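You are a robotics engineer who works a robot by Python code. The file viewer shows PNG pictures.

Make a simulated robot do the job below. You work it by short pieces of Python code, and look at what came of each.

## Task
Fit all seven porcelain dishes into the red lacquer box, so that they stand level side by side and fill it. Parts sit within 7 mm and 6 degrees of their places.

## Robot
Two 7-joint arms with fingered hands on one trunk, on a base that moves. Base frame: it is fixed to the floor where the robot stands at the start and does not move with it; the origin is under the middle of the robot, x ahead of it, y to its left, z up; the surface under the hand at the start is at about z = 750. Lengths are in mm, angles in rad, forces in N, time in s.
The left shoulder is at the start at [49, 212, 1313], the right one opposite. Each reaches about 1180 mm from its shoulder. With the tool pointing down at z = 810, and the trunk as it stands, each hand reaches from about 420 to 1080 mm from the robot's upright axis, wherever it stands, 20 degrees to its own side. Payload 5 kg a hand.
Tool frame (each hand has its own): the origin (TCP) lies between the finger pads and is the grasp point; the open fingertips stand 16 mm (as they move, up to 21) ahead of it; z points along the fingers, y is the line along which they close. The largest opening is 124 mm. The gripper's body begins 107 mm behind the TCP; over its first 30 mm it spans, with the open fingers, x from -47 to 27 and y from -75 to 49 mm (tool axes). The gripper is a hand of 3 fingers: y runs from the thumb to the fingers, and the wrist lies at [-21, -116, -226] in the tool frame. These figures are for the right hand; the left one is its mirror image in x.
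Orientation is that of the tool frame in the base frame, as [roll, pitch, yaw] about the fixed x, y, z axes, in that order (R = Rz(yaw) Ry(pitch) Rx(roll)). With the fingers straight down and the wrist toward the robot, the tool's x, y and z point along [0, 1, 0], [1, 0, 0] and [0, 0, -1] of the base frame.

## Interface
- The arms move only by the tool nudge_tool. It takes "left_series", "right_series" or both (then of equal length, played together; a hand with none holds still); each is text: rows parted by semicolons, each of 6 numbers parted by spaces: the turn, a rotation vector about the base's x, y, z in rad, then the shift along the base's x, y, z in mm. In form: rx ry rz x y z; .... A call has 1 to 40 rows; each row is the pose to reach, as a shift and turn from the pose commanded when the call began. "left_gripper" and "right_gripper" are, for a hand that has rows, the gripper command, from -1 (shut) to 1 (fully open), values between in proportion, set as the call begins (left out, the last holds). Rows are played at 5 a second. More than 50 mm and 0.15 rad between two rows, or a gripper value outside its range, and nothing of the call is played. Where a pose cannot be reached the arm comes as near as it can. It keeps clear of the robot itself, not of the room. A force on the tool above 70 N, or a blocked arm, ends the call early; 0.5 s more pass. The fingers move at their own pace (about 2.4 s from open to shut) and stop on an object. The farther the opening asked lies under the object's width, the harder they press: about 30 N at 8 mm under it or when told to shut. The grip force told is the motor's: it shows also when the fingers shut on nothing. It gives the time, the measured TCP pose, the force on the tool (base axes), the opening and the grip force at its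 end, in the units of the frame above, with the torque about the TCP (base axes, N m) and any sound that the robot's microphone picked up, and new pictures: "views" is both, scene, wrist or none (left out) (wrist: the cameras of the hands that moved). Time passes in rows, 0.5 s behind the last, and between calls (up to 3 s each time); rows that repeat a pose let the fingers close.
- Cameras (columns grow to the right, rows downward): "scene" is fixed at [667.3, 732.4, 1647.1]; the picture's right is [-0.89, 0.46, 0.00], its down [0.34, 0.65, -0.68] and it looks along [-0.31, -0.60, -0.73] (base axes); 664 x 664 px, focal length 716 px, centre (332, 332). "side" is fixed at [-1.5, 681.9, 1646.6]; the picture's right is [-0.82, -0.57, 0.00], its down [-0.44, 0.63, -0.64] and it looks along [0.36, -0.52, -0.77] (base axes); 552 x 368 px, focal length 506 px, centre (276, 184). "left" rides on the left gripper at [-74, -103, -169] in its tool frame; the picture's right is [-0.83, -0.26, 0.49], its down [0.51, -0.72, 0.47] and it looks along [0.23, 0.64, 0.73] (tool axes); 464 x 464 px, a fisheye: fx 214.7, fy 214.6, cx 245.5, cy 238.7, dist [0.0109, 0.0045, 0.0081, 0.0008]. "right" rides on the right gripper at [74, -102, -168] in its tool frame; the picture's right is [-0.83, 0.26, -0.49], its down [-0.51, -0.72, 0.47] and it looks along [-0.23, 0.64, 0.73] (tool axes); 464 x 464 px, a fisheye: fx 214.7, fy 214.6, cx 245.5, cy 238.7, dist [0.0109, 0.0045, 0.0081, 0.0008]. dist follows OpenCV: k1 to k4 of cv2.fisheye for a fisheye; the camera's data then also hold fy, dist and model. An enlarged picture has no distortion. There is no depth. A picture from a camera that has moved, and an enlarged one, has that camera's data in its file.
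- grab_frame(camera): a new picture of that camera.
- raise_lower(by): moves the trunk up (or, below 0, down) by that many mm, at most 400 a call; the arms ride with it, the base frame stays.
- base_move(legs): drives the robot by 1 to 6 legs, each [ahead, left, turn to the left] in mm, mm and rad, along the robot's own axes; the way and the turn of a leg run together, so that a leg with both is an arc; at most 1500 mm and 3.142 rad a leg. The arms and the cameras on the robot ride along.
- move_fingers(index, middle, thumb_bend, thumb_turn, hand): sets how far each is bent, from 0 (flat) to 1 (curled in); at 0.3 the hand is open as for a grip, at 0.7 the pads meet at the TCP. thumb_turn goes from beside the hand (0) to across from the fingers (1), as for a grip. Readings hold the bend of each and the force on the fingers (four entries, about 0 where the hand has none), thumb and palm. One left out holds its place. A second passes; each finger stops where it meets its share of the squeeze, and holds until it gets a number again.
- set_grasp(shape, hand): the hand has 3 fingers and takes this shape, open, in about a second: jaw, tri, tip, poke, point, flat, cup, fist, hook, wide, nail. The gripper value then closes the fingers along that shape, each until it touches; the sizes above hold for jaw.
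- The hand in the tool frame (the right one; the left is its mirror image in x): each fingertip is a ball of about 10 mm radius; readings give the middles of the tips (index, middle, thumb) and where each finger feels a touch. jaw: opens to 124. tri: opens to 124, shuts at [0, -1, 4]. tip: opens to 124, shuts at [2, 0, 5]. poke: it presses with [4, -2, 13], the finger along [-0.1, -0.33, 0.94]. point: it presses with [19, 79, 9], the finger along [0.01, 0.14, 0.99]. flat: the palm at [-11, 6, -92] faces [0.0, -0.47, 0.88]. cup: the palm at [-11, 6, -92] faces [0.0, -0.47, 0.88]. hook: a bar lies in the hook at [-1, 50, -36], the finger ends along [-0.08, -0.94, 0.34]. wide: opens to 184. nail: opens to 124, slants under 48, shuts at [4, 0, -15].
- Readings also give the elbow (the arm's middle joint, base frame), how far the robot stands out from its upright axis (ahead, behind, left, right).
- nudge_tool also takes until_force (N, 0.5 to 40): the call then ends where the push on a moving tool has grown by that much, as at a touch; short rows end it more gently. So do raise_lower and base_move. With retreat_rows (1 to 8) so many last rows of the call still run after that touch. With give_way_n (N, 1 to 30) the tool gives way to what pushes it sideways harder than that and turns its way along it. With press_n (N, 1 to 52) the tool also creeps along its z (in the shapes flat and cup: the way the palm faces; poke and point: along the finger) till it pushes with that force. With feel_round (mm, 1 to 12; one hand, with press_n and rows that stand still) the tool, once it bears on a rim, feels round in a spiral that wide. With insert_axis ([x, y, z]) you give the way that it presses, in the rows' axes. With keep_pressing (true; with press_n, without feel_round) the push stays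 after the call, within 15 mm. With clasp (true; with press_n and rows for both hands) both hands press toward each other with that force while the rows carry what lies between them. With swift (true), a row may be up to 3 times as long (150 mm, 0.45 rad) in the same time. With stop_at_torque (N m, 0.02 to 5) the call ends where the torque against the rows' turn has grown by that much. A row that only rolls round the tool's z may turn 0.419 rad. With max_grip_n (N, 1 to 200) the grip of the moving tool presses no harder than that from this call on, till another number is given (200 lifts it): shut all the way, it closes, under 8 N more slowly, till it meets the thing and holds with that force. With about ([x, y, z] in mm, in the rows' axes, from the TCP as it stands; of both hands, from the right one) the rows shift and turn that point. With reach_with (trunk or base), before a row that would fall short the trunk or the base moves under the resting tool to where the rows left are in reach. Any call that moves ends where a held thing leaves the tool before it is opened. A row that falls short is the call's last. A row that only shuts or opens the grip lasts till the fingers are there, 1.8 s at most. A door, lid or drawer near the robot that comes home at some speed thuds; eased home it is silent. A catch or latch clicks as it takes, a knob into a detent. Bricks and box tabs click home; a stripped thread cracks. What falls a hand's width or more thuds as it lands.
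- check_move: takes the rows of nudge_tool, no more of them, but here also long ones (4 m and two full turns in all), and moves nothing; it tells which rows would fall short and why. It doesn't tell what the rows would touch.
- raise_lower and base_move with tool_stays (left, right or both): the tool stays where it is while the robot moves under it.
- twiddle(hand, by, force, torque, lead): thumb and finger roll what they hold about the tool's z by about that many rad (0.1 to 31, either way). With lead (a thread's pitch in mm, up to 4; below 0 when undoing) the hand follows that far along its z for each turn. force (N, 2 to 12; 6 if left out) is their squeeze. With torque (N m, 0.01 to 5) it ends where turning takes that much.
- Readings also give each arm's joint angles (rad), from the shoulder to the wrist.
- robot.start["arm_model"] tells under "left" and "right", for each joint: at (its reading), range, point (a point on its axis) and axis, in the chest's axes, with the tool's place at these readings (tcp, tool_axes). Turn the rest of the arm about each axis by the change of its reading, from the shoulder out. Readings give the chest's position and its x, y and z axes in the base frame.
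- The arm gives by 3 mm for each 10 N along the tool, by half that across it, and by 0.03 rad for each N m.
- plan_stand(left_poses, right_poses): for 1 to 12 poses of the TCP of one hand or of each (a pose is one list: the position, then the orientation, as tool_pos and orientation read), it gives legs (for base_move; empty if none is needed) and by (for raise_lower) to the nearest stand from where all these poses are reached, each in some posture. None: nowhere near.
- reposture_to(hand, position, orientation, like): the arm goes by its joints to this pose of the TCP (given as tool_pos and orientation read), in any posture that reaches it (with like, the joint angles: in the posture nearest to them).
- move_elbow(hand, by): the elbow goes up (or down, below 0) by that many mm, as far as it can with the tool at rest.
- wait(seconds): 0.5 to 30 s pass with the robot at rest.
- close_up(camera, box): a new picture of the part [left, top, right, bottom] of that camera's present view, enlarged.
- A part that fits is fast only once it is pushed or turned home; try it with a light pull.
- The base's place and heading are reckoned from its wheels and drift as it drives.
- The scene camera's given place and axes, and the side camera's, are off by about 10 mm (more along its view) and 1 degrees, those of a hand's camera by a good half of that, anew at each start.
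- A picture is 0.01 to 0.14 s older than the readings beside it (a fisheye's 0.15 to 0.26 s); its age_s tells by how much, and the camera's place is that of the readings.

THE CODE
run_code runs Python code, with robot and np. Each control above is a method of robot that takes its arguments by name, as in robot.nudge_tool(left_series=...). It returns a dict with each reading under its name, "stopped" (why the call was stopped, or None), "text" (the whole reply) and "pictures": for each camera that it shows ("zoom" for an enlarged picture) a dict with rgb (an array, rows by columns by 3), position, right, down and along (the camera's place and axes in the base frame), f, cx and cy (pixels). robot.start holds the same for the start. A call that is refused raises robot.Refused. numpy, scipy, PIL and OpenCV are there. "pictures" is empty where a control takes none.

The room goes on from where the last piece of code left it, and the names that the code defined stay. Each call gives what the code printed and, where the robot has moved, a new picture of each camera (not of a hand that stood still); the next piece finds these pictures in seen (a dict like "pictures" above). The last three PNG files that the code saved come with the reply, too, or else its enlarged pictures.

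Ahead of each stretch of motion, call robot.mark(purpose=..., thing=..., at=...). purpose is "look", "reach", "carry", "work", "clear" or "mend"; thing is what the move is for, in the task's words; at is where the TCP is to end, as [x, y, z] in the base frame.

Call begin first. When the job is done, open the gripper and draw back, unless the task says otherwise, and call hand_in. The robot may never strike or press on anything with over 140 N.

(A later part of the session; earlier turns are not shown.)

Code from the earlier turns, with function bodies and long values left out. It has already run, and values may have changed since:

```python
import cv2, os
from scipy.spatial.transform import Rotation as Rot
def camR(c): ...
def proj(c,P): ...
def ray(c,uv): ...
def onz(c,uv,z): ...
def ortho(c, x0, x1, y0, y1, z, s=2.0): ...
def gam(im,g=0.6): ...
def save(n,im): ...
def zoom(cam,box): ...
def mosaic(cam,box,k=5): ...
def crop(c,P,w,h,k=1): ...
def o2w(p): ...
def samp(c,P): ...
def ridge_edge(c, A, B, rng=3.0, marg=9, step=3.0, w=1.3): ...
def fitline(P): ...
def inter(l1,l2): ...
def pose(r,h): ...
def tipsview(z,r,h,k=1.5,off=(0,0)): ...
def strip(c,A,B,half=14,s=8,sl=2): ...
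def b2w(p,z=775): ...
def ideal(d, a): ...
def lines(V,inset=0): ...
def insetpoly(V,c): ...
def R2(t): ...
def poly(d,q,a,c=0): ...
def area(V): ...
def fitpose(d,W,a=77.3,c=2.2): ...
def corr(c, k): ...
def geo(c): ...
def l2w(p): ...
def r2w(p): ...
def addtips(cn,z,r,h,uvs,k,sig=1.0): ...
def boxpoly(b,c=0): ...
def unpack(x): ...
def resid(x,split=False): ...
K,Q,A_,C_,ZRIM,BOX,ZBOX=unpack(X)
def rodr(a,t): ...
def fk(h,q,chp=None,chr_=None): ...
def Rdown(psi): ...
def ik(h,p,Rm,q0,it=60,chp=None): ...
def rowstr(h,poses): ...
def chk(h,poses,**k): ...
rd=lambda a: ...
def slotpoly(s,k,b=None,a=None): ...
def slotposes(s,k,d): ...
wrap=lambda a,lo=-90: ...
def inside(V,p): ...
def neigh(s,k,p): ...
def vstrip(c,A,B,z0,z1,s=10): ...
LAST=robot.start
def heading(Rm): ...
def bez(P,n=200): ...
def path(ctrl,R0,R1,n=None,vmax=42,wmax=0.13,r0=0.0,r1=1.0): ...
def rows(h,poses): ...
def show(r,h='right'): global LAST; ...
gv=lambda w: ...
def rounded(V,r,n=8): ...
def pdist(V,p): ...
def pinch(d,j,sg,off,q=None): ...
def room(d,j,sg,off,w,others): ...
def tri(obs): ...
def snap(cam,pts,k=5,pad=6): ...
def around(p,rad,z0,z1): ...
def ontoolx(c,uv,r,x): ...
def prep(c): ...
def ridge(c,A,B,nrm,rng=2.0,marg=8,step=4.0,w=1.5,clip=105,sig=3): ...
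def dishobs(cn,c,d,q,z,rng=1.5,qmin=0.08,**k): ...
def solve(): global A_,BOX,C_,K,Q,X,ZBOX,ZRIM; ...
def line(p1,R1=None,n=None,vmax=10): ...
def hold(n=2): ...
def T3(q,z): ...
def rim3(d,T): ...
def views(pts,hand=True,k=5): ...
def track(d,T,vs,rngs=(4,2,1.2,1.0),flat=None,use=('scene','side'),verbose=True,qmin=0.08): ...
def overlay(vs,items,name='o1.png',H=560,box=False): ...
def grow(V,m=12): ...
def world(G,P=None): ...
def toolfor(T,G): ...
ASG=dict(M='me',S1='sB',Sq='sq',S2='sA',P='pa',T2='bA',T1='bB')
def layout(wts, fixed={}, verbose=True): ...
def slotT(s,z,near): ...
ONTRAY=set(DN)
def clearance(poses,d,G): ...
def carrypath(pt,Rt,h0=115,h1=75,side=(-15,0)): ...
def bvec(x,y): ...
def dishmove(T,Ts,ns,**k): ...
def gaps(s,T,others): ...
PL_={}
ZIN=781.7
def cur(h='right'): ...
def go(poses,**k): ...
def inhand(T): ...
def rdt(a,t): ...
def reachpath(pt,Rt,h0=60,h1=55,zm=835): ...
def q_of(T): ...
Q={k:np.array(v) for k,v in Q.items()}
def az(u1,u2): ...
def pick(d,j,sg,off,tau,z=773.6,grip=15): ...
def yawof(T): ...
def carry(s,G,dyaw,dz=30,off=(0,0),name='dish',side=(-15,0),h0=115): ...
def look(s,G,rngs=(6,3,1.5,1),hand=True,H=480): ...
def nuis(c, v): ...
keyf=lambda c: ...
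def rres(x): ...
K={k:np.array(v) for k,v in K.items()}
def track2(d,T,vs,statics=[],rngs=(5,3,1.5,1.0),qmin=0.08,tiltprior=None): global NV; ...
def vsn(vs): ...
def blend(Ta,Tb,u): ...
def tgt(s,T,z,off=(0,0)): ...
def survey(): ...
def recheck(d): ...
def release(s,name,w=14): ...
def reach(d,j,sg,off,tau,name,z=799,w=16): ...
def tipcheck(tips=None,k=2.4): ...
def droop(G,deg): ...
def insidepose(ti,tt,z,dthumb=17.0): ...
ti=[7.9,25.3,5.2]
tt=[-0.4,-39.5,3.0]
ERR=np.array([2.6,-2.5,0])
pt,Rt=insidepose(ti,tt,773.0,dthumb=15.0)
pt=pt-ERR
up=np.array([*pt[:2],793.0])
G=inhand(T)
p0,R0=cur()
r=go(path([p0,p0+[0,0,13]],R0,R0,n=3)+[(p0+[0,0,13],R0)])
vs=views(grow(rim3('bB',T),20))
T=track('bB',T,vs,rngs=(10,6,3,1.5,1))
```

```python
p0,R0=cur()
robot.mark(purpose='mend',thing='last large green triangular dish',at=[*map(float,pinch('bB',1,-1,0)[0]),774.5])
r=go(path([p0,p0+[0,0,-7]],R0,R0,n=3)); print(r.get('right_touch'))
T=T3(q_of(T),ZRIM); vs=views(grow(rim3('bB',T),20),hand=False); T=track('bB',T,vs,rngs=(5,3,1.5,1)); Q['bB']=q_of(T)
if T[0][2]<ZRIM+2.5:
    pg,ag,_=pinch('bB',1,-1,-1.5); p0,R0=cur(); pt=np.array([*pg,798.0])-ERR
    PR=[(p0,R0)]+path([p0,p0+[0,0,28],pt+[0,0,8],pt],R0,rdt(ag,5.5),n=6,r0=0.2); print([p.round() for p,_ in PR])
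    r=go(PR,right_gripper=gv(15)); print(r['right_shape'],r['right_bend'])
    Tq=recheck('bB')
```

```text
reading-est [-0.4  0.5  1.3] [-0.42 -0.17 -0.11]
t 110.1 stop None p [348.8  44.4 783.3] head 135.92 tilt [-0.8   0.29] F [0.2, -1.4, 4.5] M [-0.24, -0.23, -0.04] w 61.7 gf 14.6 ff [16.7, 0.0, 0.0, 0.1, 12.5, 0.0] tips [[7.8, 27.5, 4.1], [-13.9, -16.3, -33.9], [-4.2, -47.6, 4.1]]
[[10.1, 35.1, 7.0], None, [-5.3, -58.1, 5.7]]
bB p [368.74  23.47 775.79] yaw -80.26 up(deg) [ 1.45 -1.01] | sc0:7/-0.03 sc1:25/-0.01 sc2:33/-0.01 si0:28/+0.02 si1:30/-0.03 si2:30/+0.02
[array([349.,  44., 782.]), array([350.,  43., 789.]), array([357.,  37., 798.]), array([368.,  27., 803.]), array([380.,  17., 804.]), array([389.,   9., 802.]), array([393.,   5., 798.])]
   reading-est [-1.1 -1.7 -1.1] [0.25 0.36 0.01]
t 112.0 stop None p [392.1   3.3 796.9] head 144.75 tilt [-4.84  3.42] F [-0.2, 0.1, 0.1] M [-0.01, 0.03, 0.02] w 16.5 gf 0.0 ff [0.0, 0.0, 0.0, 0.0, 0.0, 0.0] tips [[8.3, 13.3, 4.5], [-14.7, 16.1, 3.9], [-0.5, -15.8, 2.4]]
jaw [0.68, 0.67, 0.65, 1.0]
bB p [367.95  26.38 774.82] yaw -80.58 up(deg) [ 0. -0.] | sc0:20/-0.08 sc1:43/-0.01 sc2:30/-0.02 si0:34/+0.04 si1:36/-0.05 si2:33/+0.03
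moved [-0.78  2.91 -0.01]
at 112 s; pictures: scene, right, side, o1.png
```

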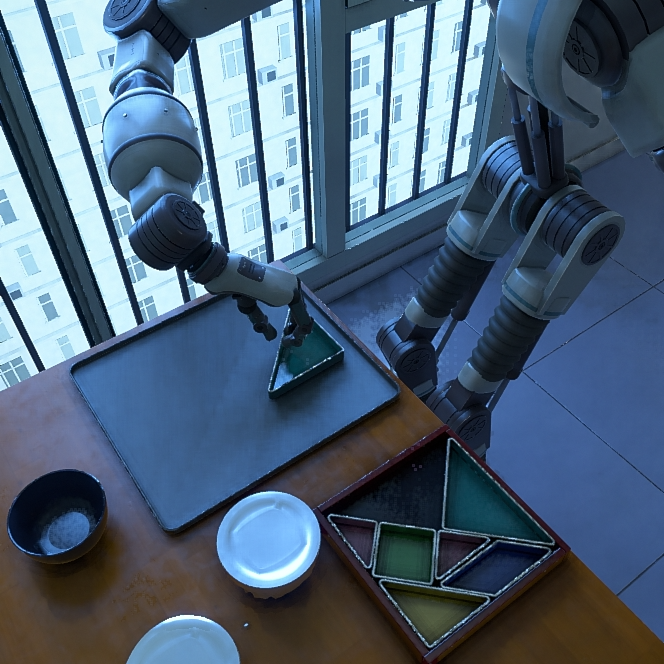

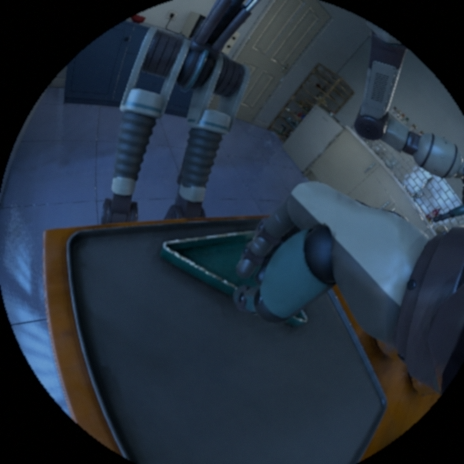

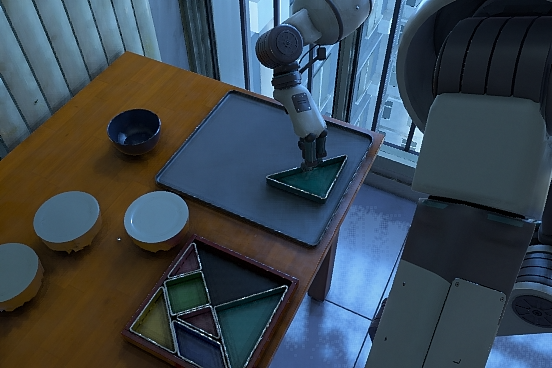

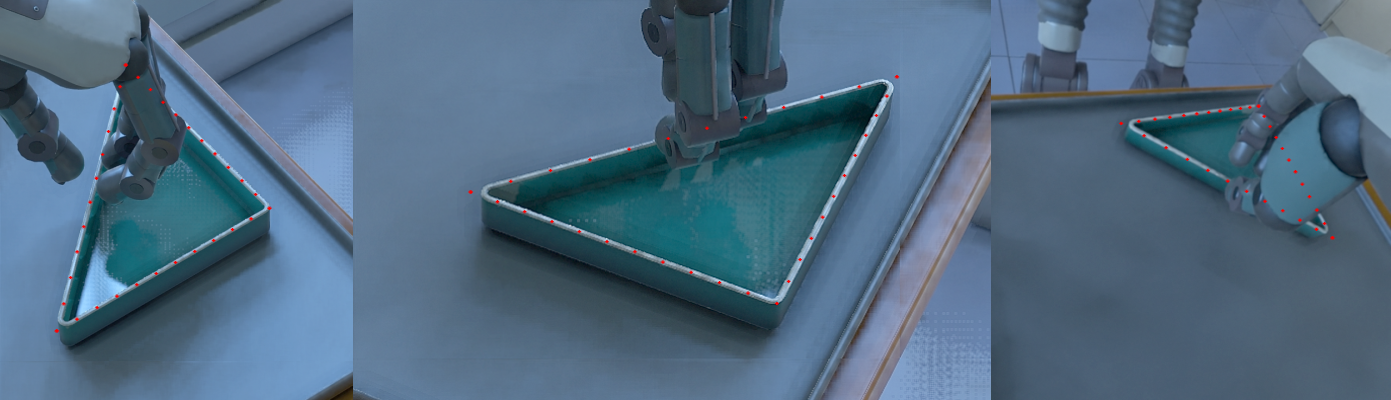

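```python
Q['bB']=q_of(Tq); pg,ag,_=pinch('bB',1,-1,-1.5); p0,R0=cur(); pt=np.array([*pg,775.6])-ERR; Rt=rdt(ag,5.5); up=np.array([*pt[:2],792.0])
robot.mark(purpose='reach',thing='last large green triangular dish',at=[*map(float,pt)])
r=go(path([p0,up],R0,Rt,n=1)+path([up,pt],Rt,Rt,n=3),until_force=3)
if not r['stopped'] or cur()[0][2]<778:
    r=go(hold(2),right_gripper=-1,max_grip_n=32); print(r.get('right_touch'))
T=T3(Q['bB'],ZRIM); vs=views(grow(rim3('bB',T),15)); T=track('bB',T,vs); G=inhand(T); print(G); overlay(vs,[],H=500)
V=rim3('bB',T); p,Rm=cur(); print('ridge at wall, tool frame',Rm.T@((V[1]+V[2])/2-p))
```

```text
reading-est [ 0.7  0.5 -0.8] [ 0.09 -0.16  0.45]
t 113.4 stop None p [393.    8.3 774.8] head 144.88 tilt [-4.33  3.25] F [-0.5, 0.0, -0.1] M [0.03, 0.01, 0.01] w 15.3 gf 0.0 ff [0.0, 0.1, 0.1, 0.0, 0.0, 0.0] tips [[8.2, 17.2, 4.6], [-15.4, 16.9, 4.9], [-0.1, -18.8, 2.5]]
   reading-est [ 0.5  0.3 -0.8] [ 0.07 -0.12  0.31]
t 115.1 stop None p [393.    8.2 774.6] head 144.88 tilt [-4.33  3.25] F [-0.2, -0.3, 0.0] M [0.03, -0.04, -0.01] w 0.0 gf 29.7 ff [17.6, 9.9, 0.0, 0.0, 27.5, 0.0] tips [[7.3, 6.1, 5.3], [-15.3, 7.0, 4.8], [0.7, -10.2, 3.6]]
[[7.3, -0.2, 3.8], [-15.2, 0.1, 4.2], [-0.2, -3.0, 3.7]]
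bB p [368.86  26.34 775.18] yaw -80.82 up(deg) [-0.01  0.37] | sc0:27/-0.06 sc1:32/-0.01 sc2:32/-0.01 si0:32/+0.04 si1:36/+0.00 si2:33/-0.07
(array([-1.294, 29.78 ,  3.036]), array([[ 0.712, -0.702, -0.006],
       [-0.699, -0.709,  0.099],
       [-0.074, -0.066, -0.995]]))
ridge at wall, tool frame [-1.072 -4.233 -0.361]
at 115 s; pictures: scene, right, side, o1.png
```

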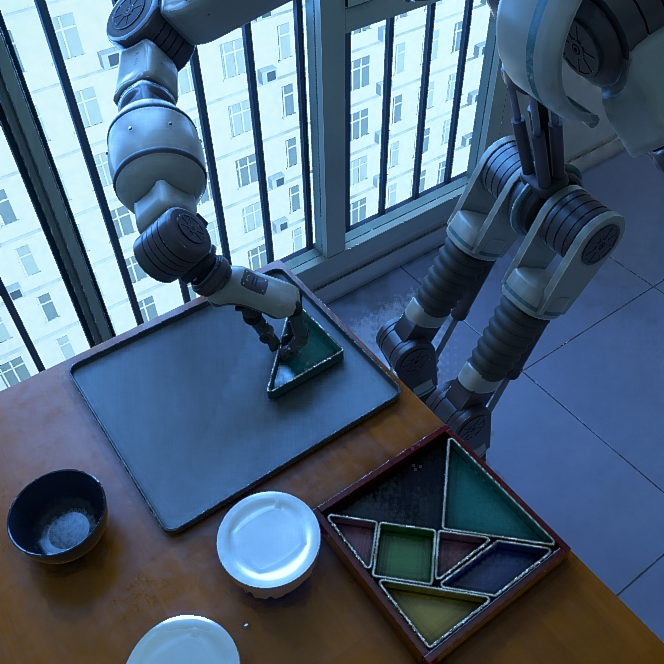

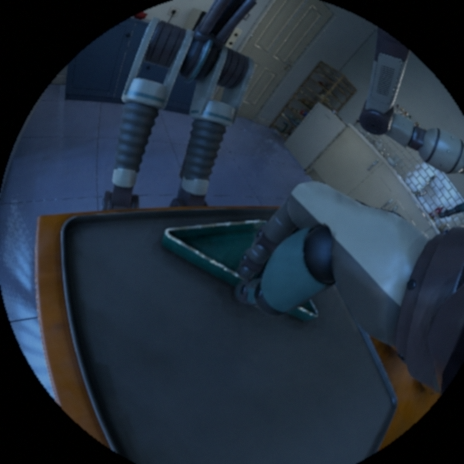

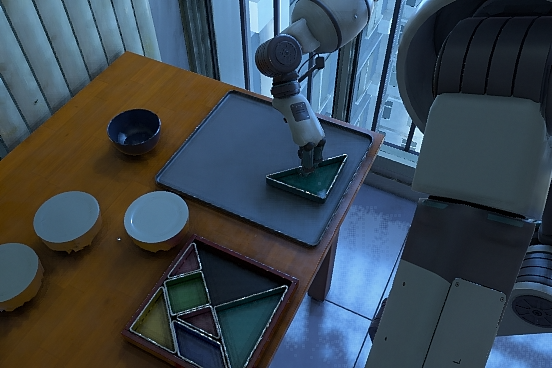

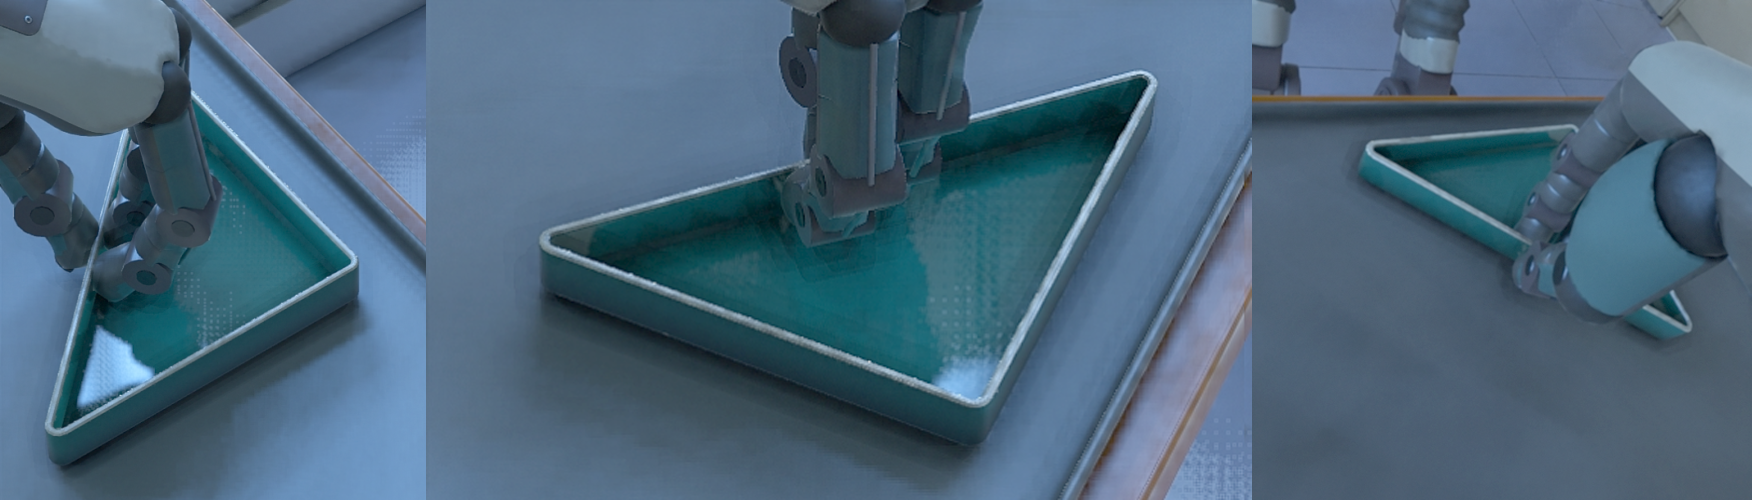

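```python
HD=21.7
def tiltT(g,dx,al,lift):
    p,Rm=slotT('T1',ZIN,-126); V=rim3('bB',(p,Rm)); ey=bvec(0,1); ex=bvec(1,0)
    g0=(V[1]-np.array([*BOX[:2],0]))@ey-1.5+BOX[4]/2
    p=p+ey*(g-g0)+ex*dx; V=rim3('bB',(p,Rm)); piv=(V[1]+V[2])/2-1.5*ey-[0,0,HD]
    Rt=Rot.from_rotvec(-np.radians(al)*ex).as_matrix(); return piv+Rt@(p-piv)+[0,0,lift],Rt@Rm
for g,dx in ((2.1,0),(1.8,-0.4)): print(gaps('T1',tiltT(g,dx,0,0),PL_))
Gd=droop(G,4.7); Tt=tiltT(1.8,-0.4,5,40); print(rim3('bB',Tt)); pt,Rt=toolfor(Tt,Gd); p0,R0=cur()
PR=path([p0,p0+[0,0,60],p0+[0,10,100],(p0+pt)/2+[0,0,55],pt+[0,0,50],pt],R0,Rt,vmax=34,wmax=0.11,r0=0.08,r1=0.92)
cl=min(rim3('bB',world(Gd,P))[:,2].min()-HD-ZIN for P in PR[4:]); print(len(PR),clearance(PR,'bB',Gd),cl,pt,heading(Rt),np.degrees(Rt[:2,2]))
c=robot.check_move(right_series=rows('right',PR))['text']; assert c.startswith('every'),c
robot.mark(purpose='carry',thing='last large green triangular dish',at=[float(pt[0]),float(pt[1]),796.0])
r=go(PR); ONTRAY.discard('bB'); print(r['right_elbow'],r.get('right_touch'))
T,vs=look('T1',Gd,rngs=(7,4,2,1)); Tn=track2('bB',T,vs,statics=[(ASG[s],v) for s,v in PL_.items()]); print(Tt[0],yawof(Tt),np.degrees(Tt[1][:2,2]))
```

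```text
{'right': 2.1, 'near': 7.1, 'S1': 2.4, 'Sq': 3.0, 'S2': 4.4, 'T2': 3.4}
{'right': 1.8, 'near': 6.7, 'S1': 2.9, 'Sq': 3.5, 'S2': 4.7, 'T2': 3.3}
[[347.264 399.88  812.432]
 [259.647 282.292 821.487]
 [465.186 312.712 821.487]]
15 {'plate': 21, 'tray': 999} 9.032157566427372 [360.764 301.177 821.153] 98.85103537267028 [-0.515  5.376]
   reading-est [-1.3  0.6 -1.4] [ 0.14 -0.01  0.04]
t 118.8 stop None p [359.5 301.8 819.8] head 98.89 tilt [-0.51  5.51] F [1.1, -0.2, -1.7] M [-0.05, -0.04, 0.01] w 0.0 gf 30.0 ff [18.4, 9.9, 0.0, 0.1, 28.3, 0.1] tips [[7.1, 7.0, 4.6], [-15.3, 7.0, 4.8], [0.7, -10.2, 3.6]]
[429.7, -274.2, 1027.2] [[7.3, 0.5, 3.4], [-13.6, -0.5, 2.8], [0.2, -2.8, 3.9]]
pred [357.046 331.377 818.123]
bB p [358.04 332.73 817.98] yaw -128.43 up(deg) [-1.12  6.57] | sc0:32/-0.02 sc1:31/-0.11 sc2:34/-0.09 si0:34/-0.07 si1:32/-0.03 si2:34/-0.01
gaps {'right': 2.4, 'near': 6.7, 'S1': 1.5, 'Sq': -0.2, 'S2': 1.5, 'T2': -0.8}
bB p [357.98 332.71 817.95] yaw -128.43 up(deg) [-0.98  6.31] nv [-0.003  0.002  0.002  0.357 -2.566  1.195] | sc0:45/-0.01 sc1:42/-0.19 sc2:45/-0.09 si0:45/-0.15 si1:43/-0.02 si2:45/-0.12 ri0:41/-0.13 ri1:36/-0.07 ri2:6/+0.11 risA1:14/+0.05 ripa0:14/+0.13 ripa1:13/+0.12 ripa3:28/+0.11 ribA0:30/-0.04 ribA1:61/+0.05 ribA2:5/-0.07
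[357.431 331.188 818.507] -126.69029593963522 [-0.731  4.94 ]
at 119 s; pictures: scene, right, side, o1.png
```

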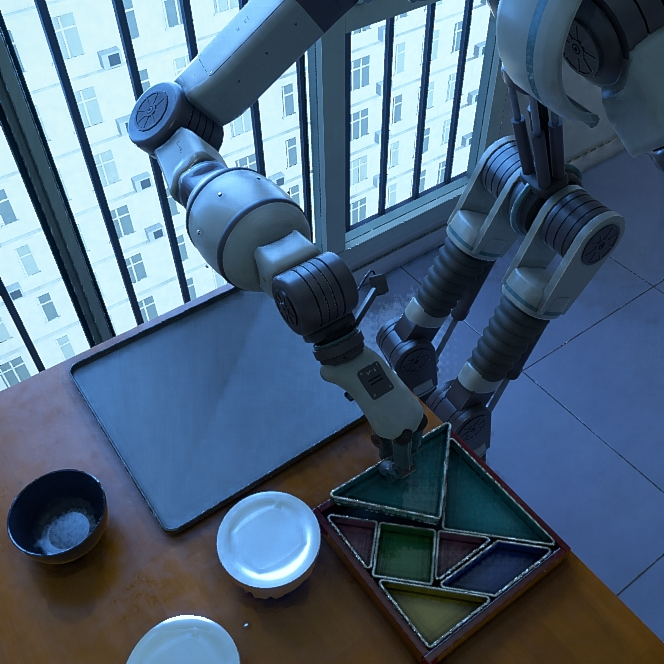

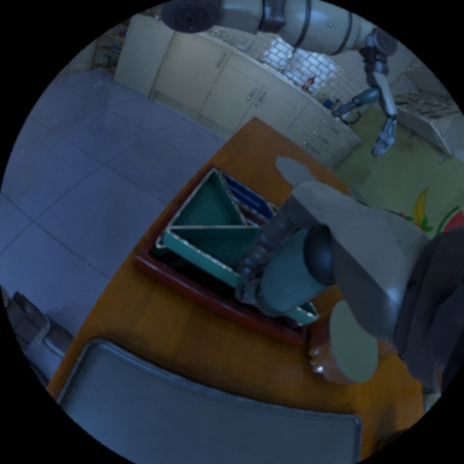

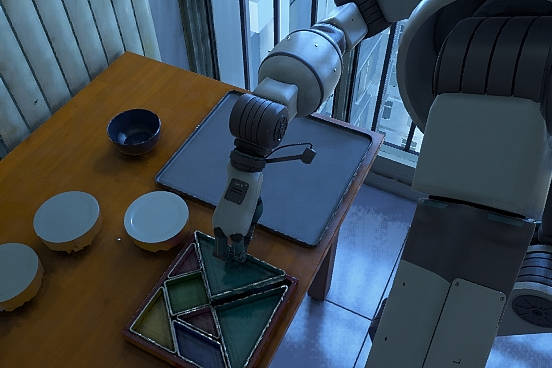

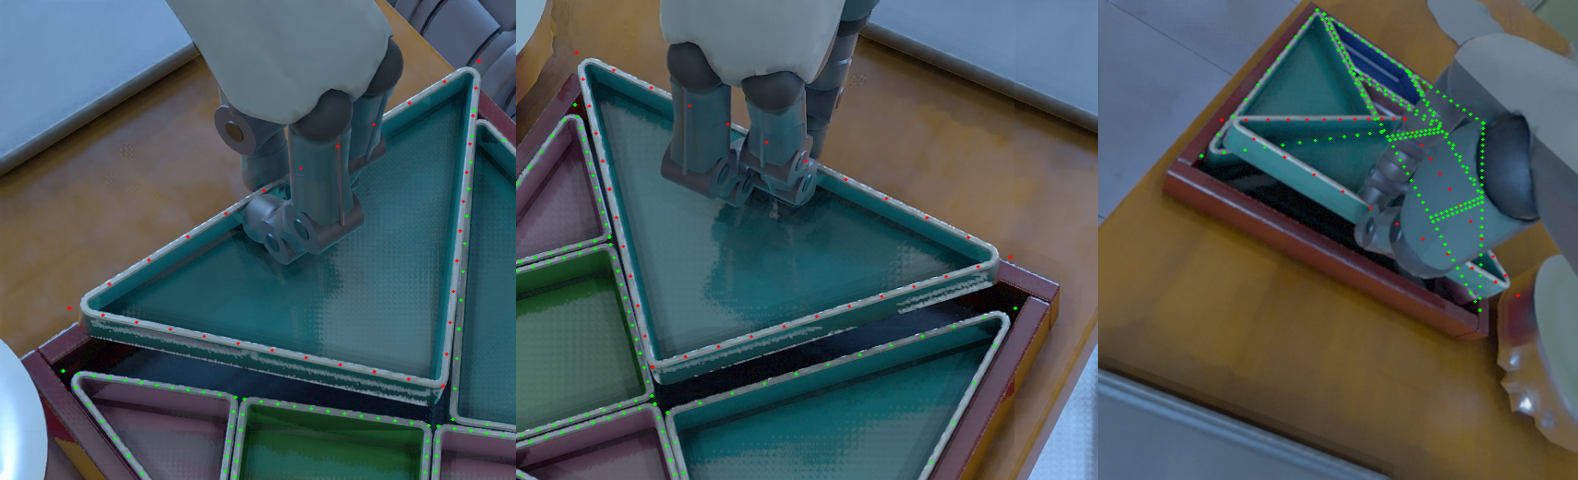

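```python
T=blend(T,Tn,0.4)
r,G=dishmove(T,[tiltT(1.0,-0.4,6.5,38),tiltT(1.0,-0.4,6.5,23)],[2,4],until_force=3)
def gapinfo(T):
    V=rim3('bB',T); ey=bvec(0,1); n=T[1][:,2]; c=np.array([*BOX[:2],0]); out=[]
    for P in (V[1],V[2]):
        B=P-1.5*ey-HD*n; out.append((round(float((B-c)@ey+BOX[4]/2),2),round(float(B[2]-(ZIN-HD)),1)))
    print('hyp bottom edge (gap to wall, height)',out,'apex bottom height %.1f'%((V[0]-HD*n)[2]-(ZIN-HD)))
T,vs=look('T1',G,rngs=(3,1.6,1,0.8)); gapinfo(T); Tt=tiltT(1.0,-0.4,6.5,23); print(Tt[0],yawof(Tt))
```

```text
reading-est [-0.1  0.2 -0.7] [-0.05 -0.21 -0.3 ]
t 120.5 stop None p [360.7 299.8 802.6] head 100.20 tilt [-0.73  5.37] F [0.7, -0.4, -1.3] M [-0.07, -0.02, -0.02] w 0.0 gf 30.2 ff [18.5, 10.0, 0.1, 0.0, 28.2, 0.1] tips [[7.1, 7.0, 4.6], [-15.3, 7.0, 4.8], [0.7, -10.2, 3.6]]
pred [357.513 330.931 800.306]
bB p [358.18 331.39 800.89] yaw -127.14 up(deg) [-1.23  6.32] | sc0:33/-0.01 sc1:28/-0.01 sc2:34/+0.01 si0:34/-0.03 si1:19/-0.02 si2:34/-0.02
gaps {'right': 3.2, 'near': 7.3, 'S1': 1.5, 'Sq': 1.7, 'S2': 3.1, 'T2': 2.2}
hyp bottom edge (gap to wall, height) [(2.08, 22.6), (0.76, 23.8)] apex bottom height 11.5
[357.479 330.864 800.521] -126.76582031006514
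at 120 s; pictures: scene, right, side, o1.png
```

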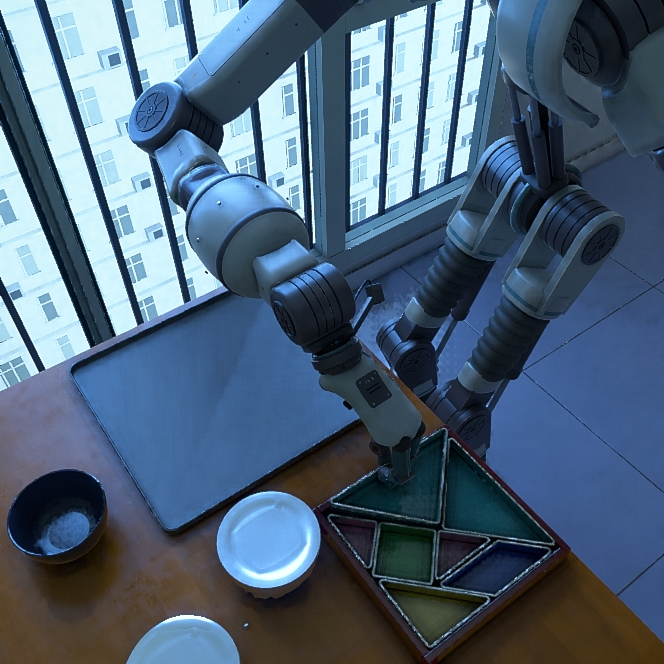

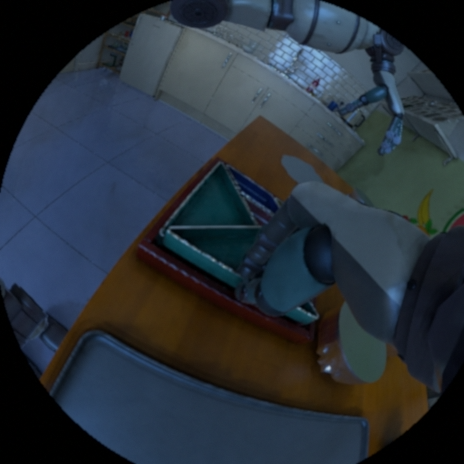

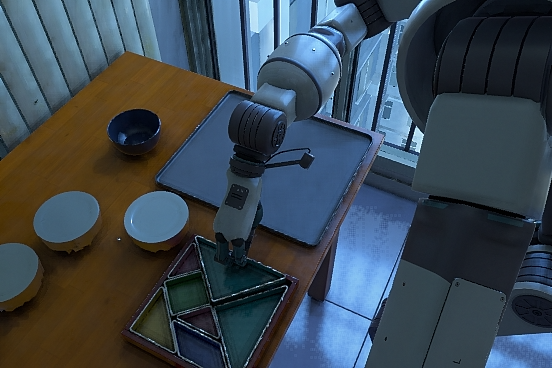

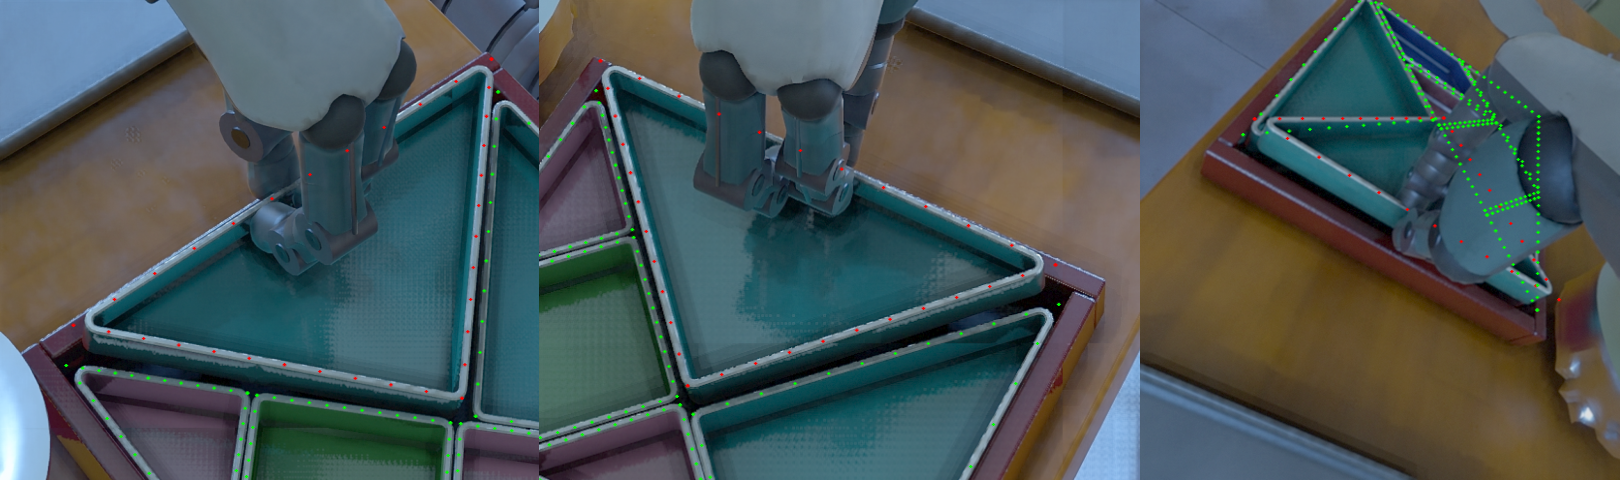

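```python
r,G=dishmove(T,[tiltT(1.9,-0.5,6.8,21),tiltT(1.9,-0.5,7.0,9)],[2,7],until_force=2.5); print(r.get('right_touch'))
T,vs=look('T1',G,rngs=(4,2,1,0.8)); gapinfo(T)
zt=zoom('right',[200,250,320,370]); save('o2.png',gam(zt['rgb'],0.5))
```

```text
reading-est [ 2.  -0.4  0. ] [ 0.08  0.1  -0.  ]
t 122.3 stop stopped in row 7 (right hand): the force on the tool changed by as much as was asked; the commanded pose now lies on the row's line, as far along as the tool got p [362.  299.8 795.4] head 100.72 tilt [-1.29  4.97] F [-0.2, 0.4, -1.3] M [-0.05, -0.01, -0.02] w 0.0 gf 29.8 ff [19.4, 9.9, 0.0, 0.0, 29.7, 0.0] tips [[7.1, 7.0, 4.6], [-15.3, 7.0, 4.8], [0.7, -10.2, 3.6]]
[[8.4, 0.9, 2.4], [-15.4, 0.1, 3.3], [-1.2, -3.4, 5.0]]
pred [357.827 331.748 792.95 ]
bB p [356.84 331.83 793.22] yaw -125.10 up(deg) [-0.52  7.76] | sc0:32/-0.02 sc1:31/-0.09 sc2:34/-0.00 si0:34/-0.05 si1:31/-0.02 si2:21/-0.02
gaps {'right': 1.7, 'near': 7.3, 'S1': -1.4, 'Sq': 1.6, 'S2': 4.1, 'T2': 0.3}
hyp bottom edge (gap to wall, height) [(-1.37, 17.9), (4.71, 14.8)] apex bottom height 2.3
at 122 s; pictures: scene, right, side, o1.png, o2.png
```

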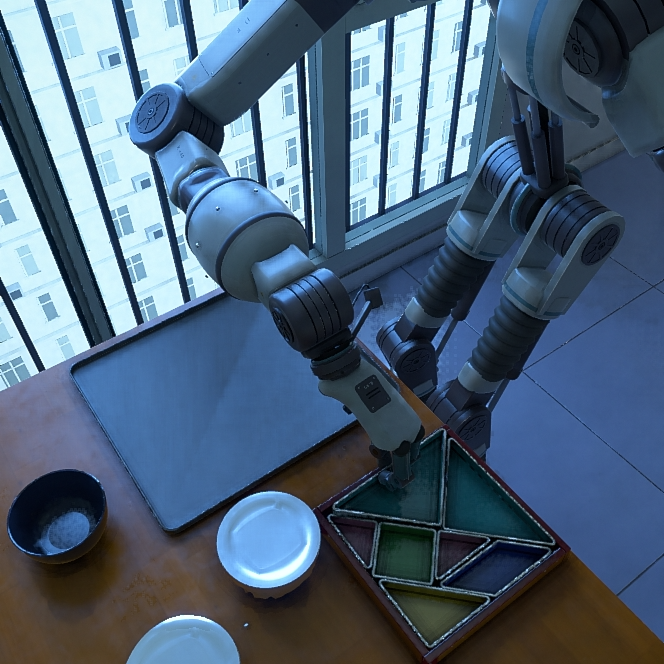

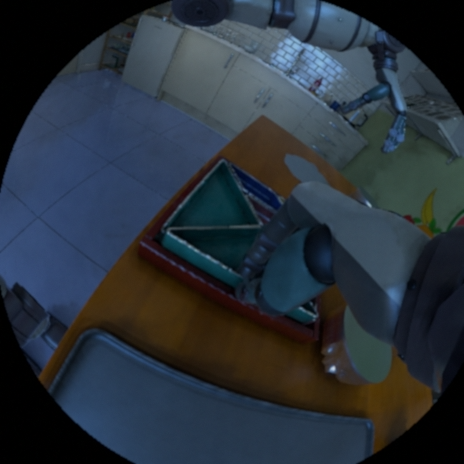

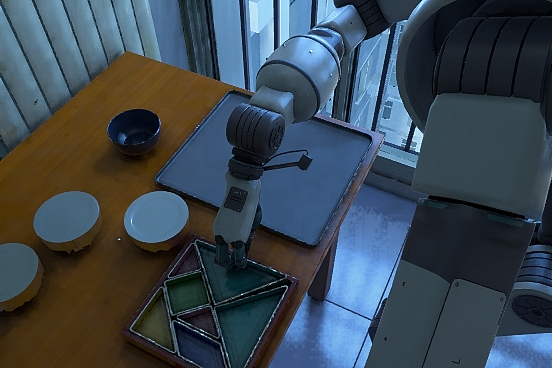

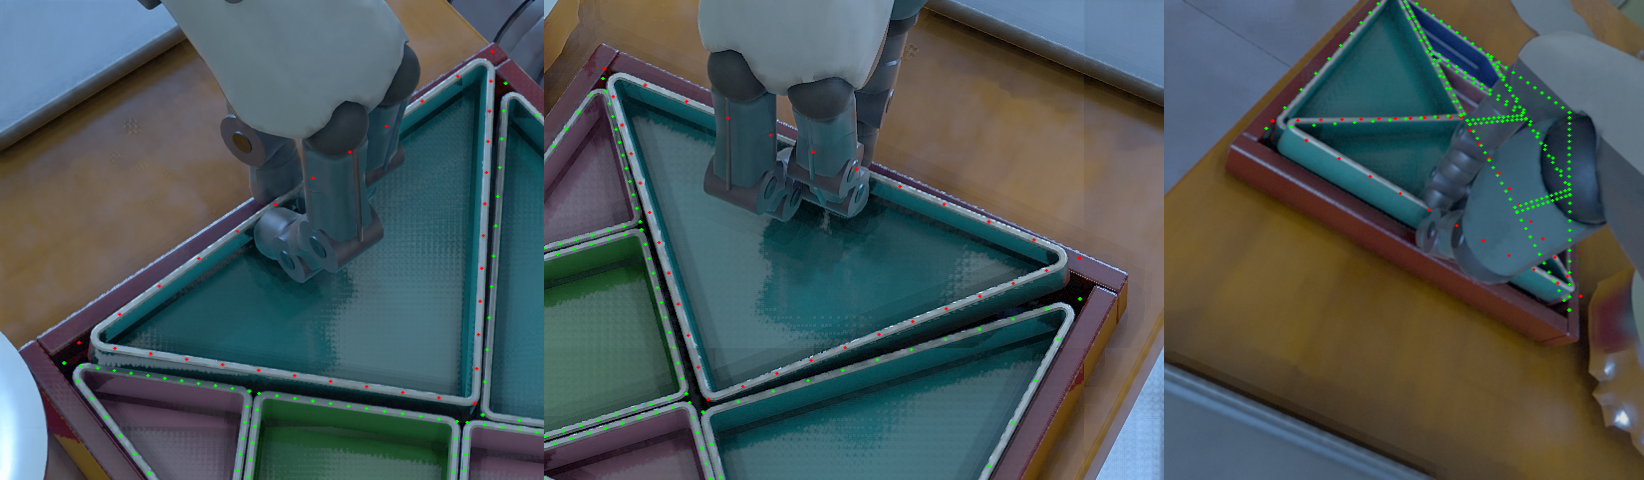

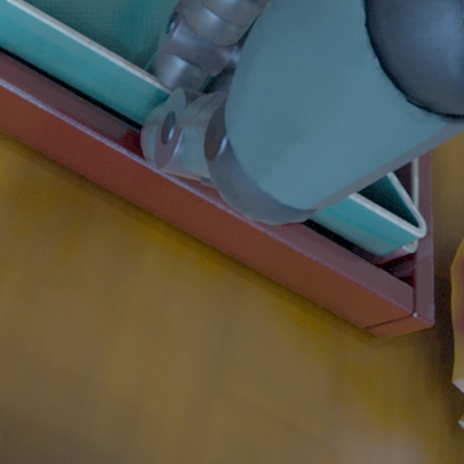

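```python
p,Rm=cur(); V=rim3('bB',T)
c1=corr(snap('scene',around(p+[0,-8,0],22,775,800),6,2),K['scene']); save('o1.png',cv2.resize(gam(c1['rgb'],0.45),None,fx=2.5,fy=2.5,interpolation=cv2.INTER_CUBIC))
cr=corr(robot.grab_frame(camera='right')['pictures']['right'],K['right']); uv=proj(cr,V[1]+[10,0,-12]); print(uv)
z1=zoom('right',[int(uv[0]-30),int(uv[1]-35),int(uv[0]+48),int(uv[1]+43)]); uv=proj(cr,p+[0,-10,-10]); z2=zoom('right',[int(uv[0]-39),int(uv[1]-39),int(uv[0]+39),int(uv[1]+39)])
save('o2.png',cv2.resize(np.hstack([gam(z1['rgb'],0.45),gam(z2['rgb'],0.45)]),None,fx=1.6,fy=1.6,interpolation=cv2.INTER_CUBIC))
for s in ('S1','Sq','T2','S2'):
    t_=track(ASG[s],PL_[s],views(grow(rim3(ASG[s],PL_[s]),10),hand=False),rngs=(1.4,1,0.8),flat=ZIN); print('  shift',(t_[0]-PL_[s][0]).round(2))
```

```text
[164.571 242.458]
sB p [447.87 360.95 781.7 ] yaw -36.89 up(deg) [-0.  0.] | sc0:12/+0.00 sc1:21/+0.00 sc2:13/-0.00 si0:2/+0.43 si1:20/-0.05 si2:13/+0.04
  shift [0.06 0.03 0.  ]
sq p [404.5  409.62 781.7 ] yaw -126.44 up(deg) [ 0. -0.] | sc0:15/+0.09 sc1:15/+0.00 sc2:15/-0.00 sc3:15/+0.00 si0:15/+0.05 si1:2/+0.23 si2:15/+0.06 si3:14/+0.07
  shift [-0.01 -0.03 -0.  ]
bA p [274.43 394.4  781.99] yaw 143.45 up(deg) [-0. -0.] | sc0:33/+0.00 sc1:49/-0.01 sc2:32/+0.02 si0:27/-0.02 si1:41/+0.04 si2:27/-0.04
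  shift [-0.43  0.31  0.28]
sA p [345.4  436.89 781.7 ] yaw 53.76 up(deg) [0. 0.] | sc0:14/+0.11 sc1:22/+0.03 sc2:14/-0.04 si0:14/-0.03 si1:20/+0.03 si2:13/+0.28
  shift [0.01 0.02 0.  ]
at 122 s; pictures: o1.png, o2.png
```

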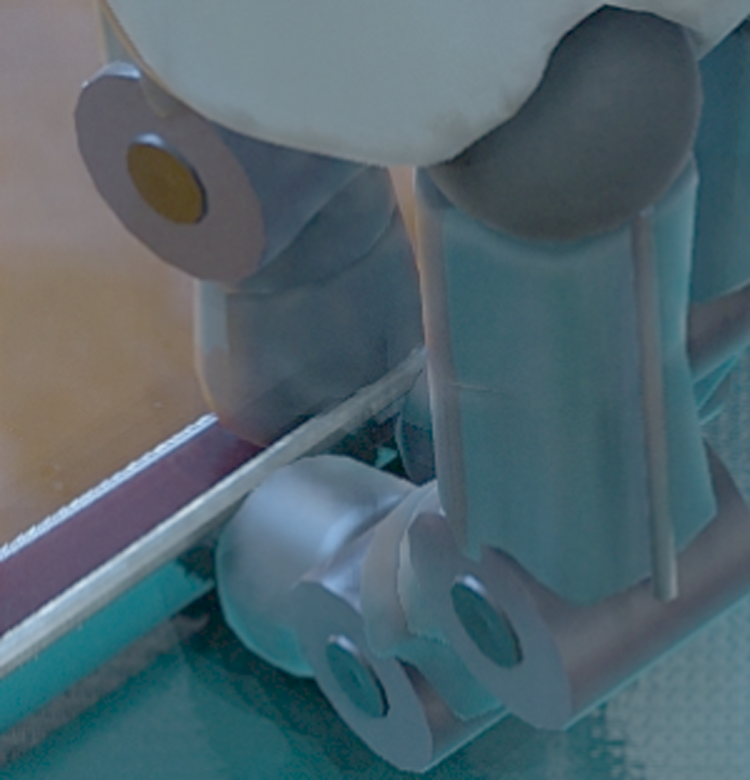

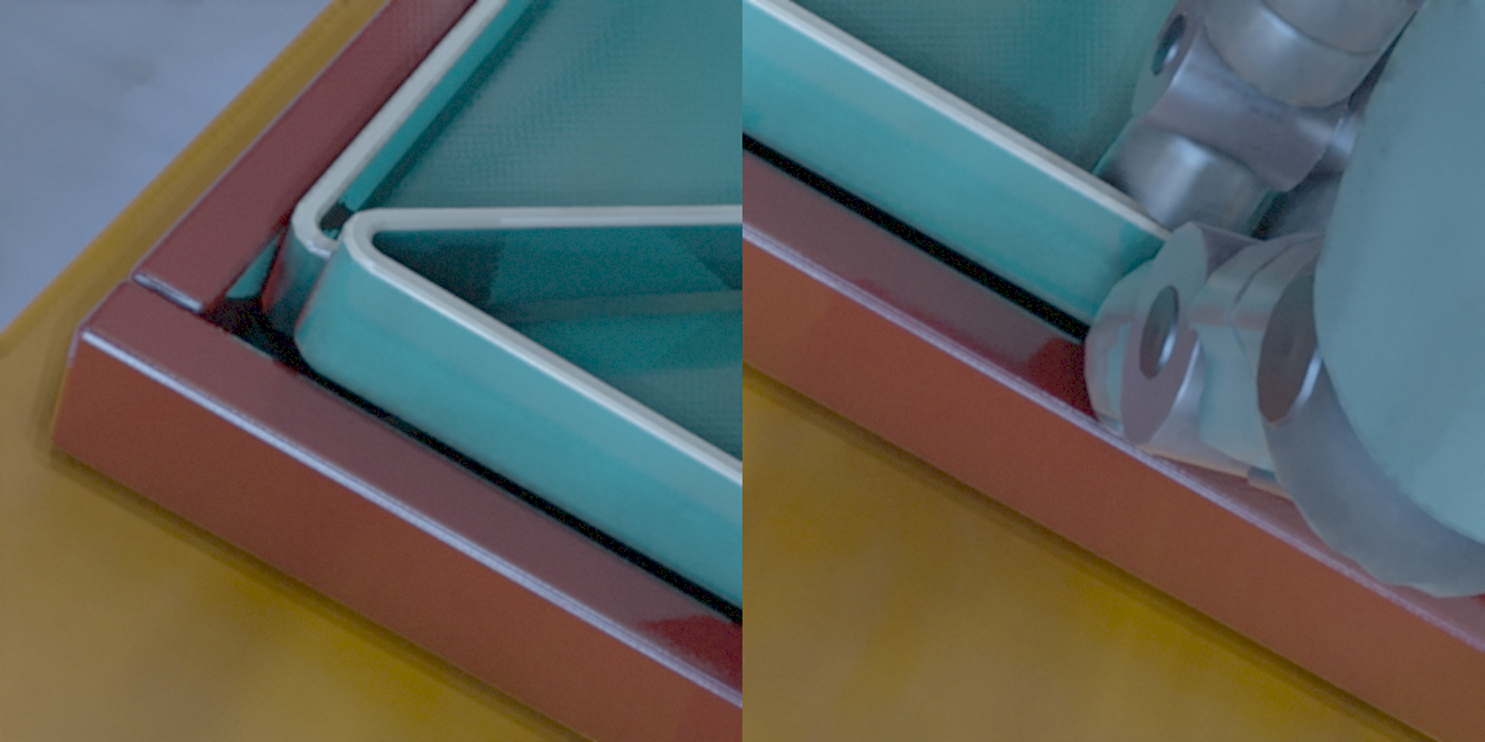

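```python
r,G=dishmove(T,[tiltT(3.0,-0.4,8.2,17.2)],[4],until_force=4); print(r.get('right_touch'))
T,vs=look('T1',G,rngs=(3,1.6,1,0.8)); gapinfo(T); Tt=tiltT(3.0,-0.4,8.2,17.2); print(Tt[0],yawof(Tt))
```

```text
reading-est [ 0.7 -0.7  0.2] [-0.18 -0.26 -0.1 ]
t 123.6 stop None p [360.6 300.8 796.2] head 99.03 tilt [0.11 4.46] F [-0.6, -0.4, -1.5] M [-0.07, -0.02, -0.01] w 0.0 gf 29.8 ff [19.2, 9.9, 0.0, 0.0, 28.9, 0.0] tips [[7.5, 7.2, 5.4], [-15.3, 7.0, 4.8], [0.7, -10.2, 3.6]]
[[7.7, 1.4, 2.1], [-15.2, -0.1, 3.7], [-0.1, -3.0, 4.2]]
pred [357.338 333.136 793.623]
bB p [356.15 332.6  793.66] yaw -126.59 up(deg) [-1.46  8.69] | sc0:34/-0.01 sc1:30/-0.00 sc2:34/+0.00 si0:34/+0.05 si1:34/-0.02 si2:30/-0.02
gaps {'right': 5.0, 'near': 5.9, 'S1': 0.5, 'Sq': 2.1, 'S2': 3.0, 'T2': 0.5}
hyp bottom edge (gap to wall, height) [(1.58, 17.3), (2.84, 17.7)] apex bottom height 1.5
[357.113 333.34  793.589] -126.87546612057908
at 124 s; pictures: scene, side, o1.png
```

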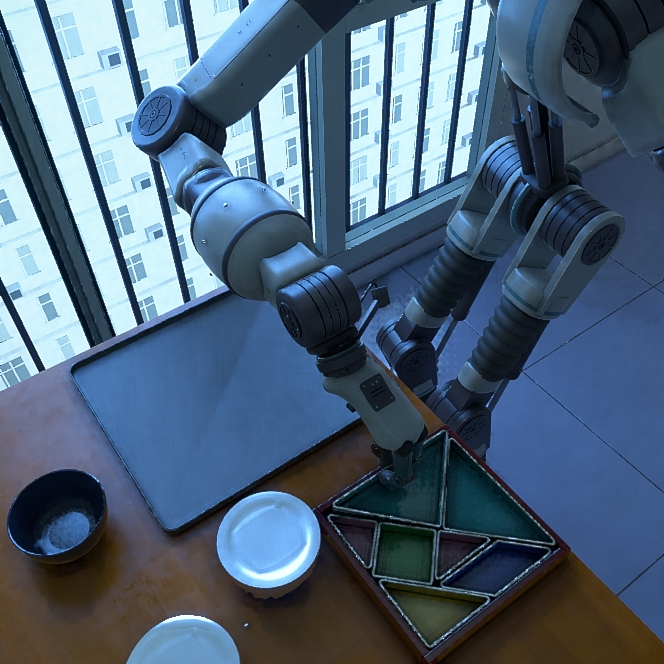

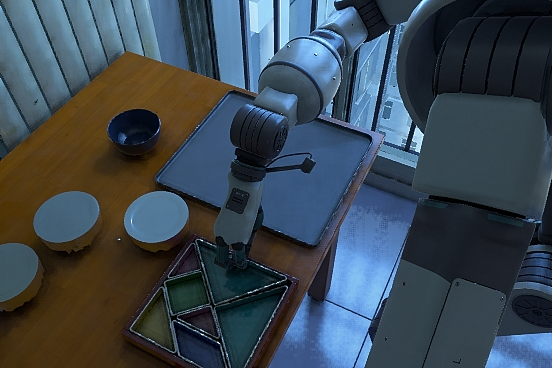

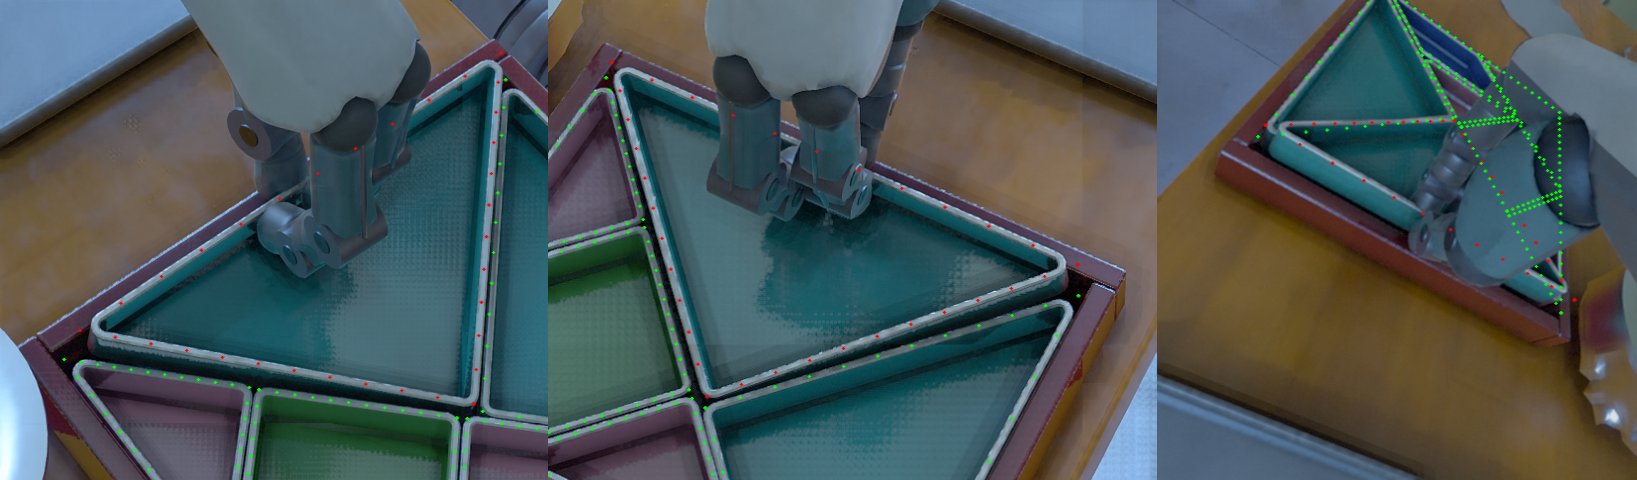

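```python
r,G=dishmove(T,[tiltT(3.0,-0.4,8.7,16.6)],[3],until_force=4,max_grip_n=12); print(r.get('right_touch'))
T,vs=look('T1',G,rngs=(3,1.6,1,0.8)); gapinfo(T)
```

```text
reading-est [-0.3  0.5  0. ] [ 0.01  0.18 -0.07]
t 124.7 stop None p [360.6 302.6 795. ] head 98.66 tilt [-0.37  4.72] F [-0.7, -0.1, 0.1] M [-0.06, 0.0, -0.02] w 0.0 gf 12.4 ff [8.1, 4.1, 0.0, 0.0, 13.4, 0.0] tips [[8.6, 7.2, 5.4], [-16.2, 6.0, 4.9], [0.5, -10.7, 3.0]]
[[9.8, 0.1, 3.0], [-16.2, -0.7, 3.8], [0.9, -4.0, 6.5]]
pred [357.016 333.623 792.673]
bB p [356.27 333.36 792.34] yaw -126.93 up(deg) [-0.31  9.3 ] | sc0:34/-0.02 sc1:34/+0.00 sc2:33/+0.01 si0:34/+0.04 si1:34/-0.02 si2:34/-0.02
gaps {'right': 6.2, 'near': 6.0, 'S1': 0.4, 'Sq': 1.6, 'S2': 2.2, 'T2': -0.1}
hyp bottom edge (gap to wall, height) [(2.93, 18.4), (2.7, 14.5)] apex bottom height -0.3
at 125 s; pictures: scene, side, o1.png
```

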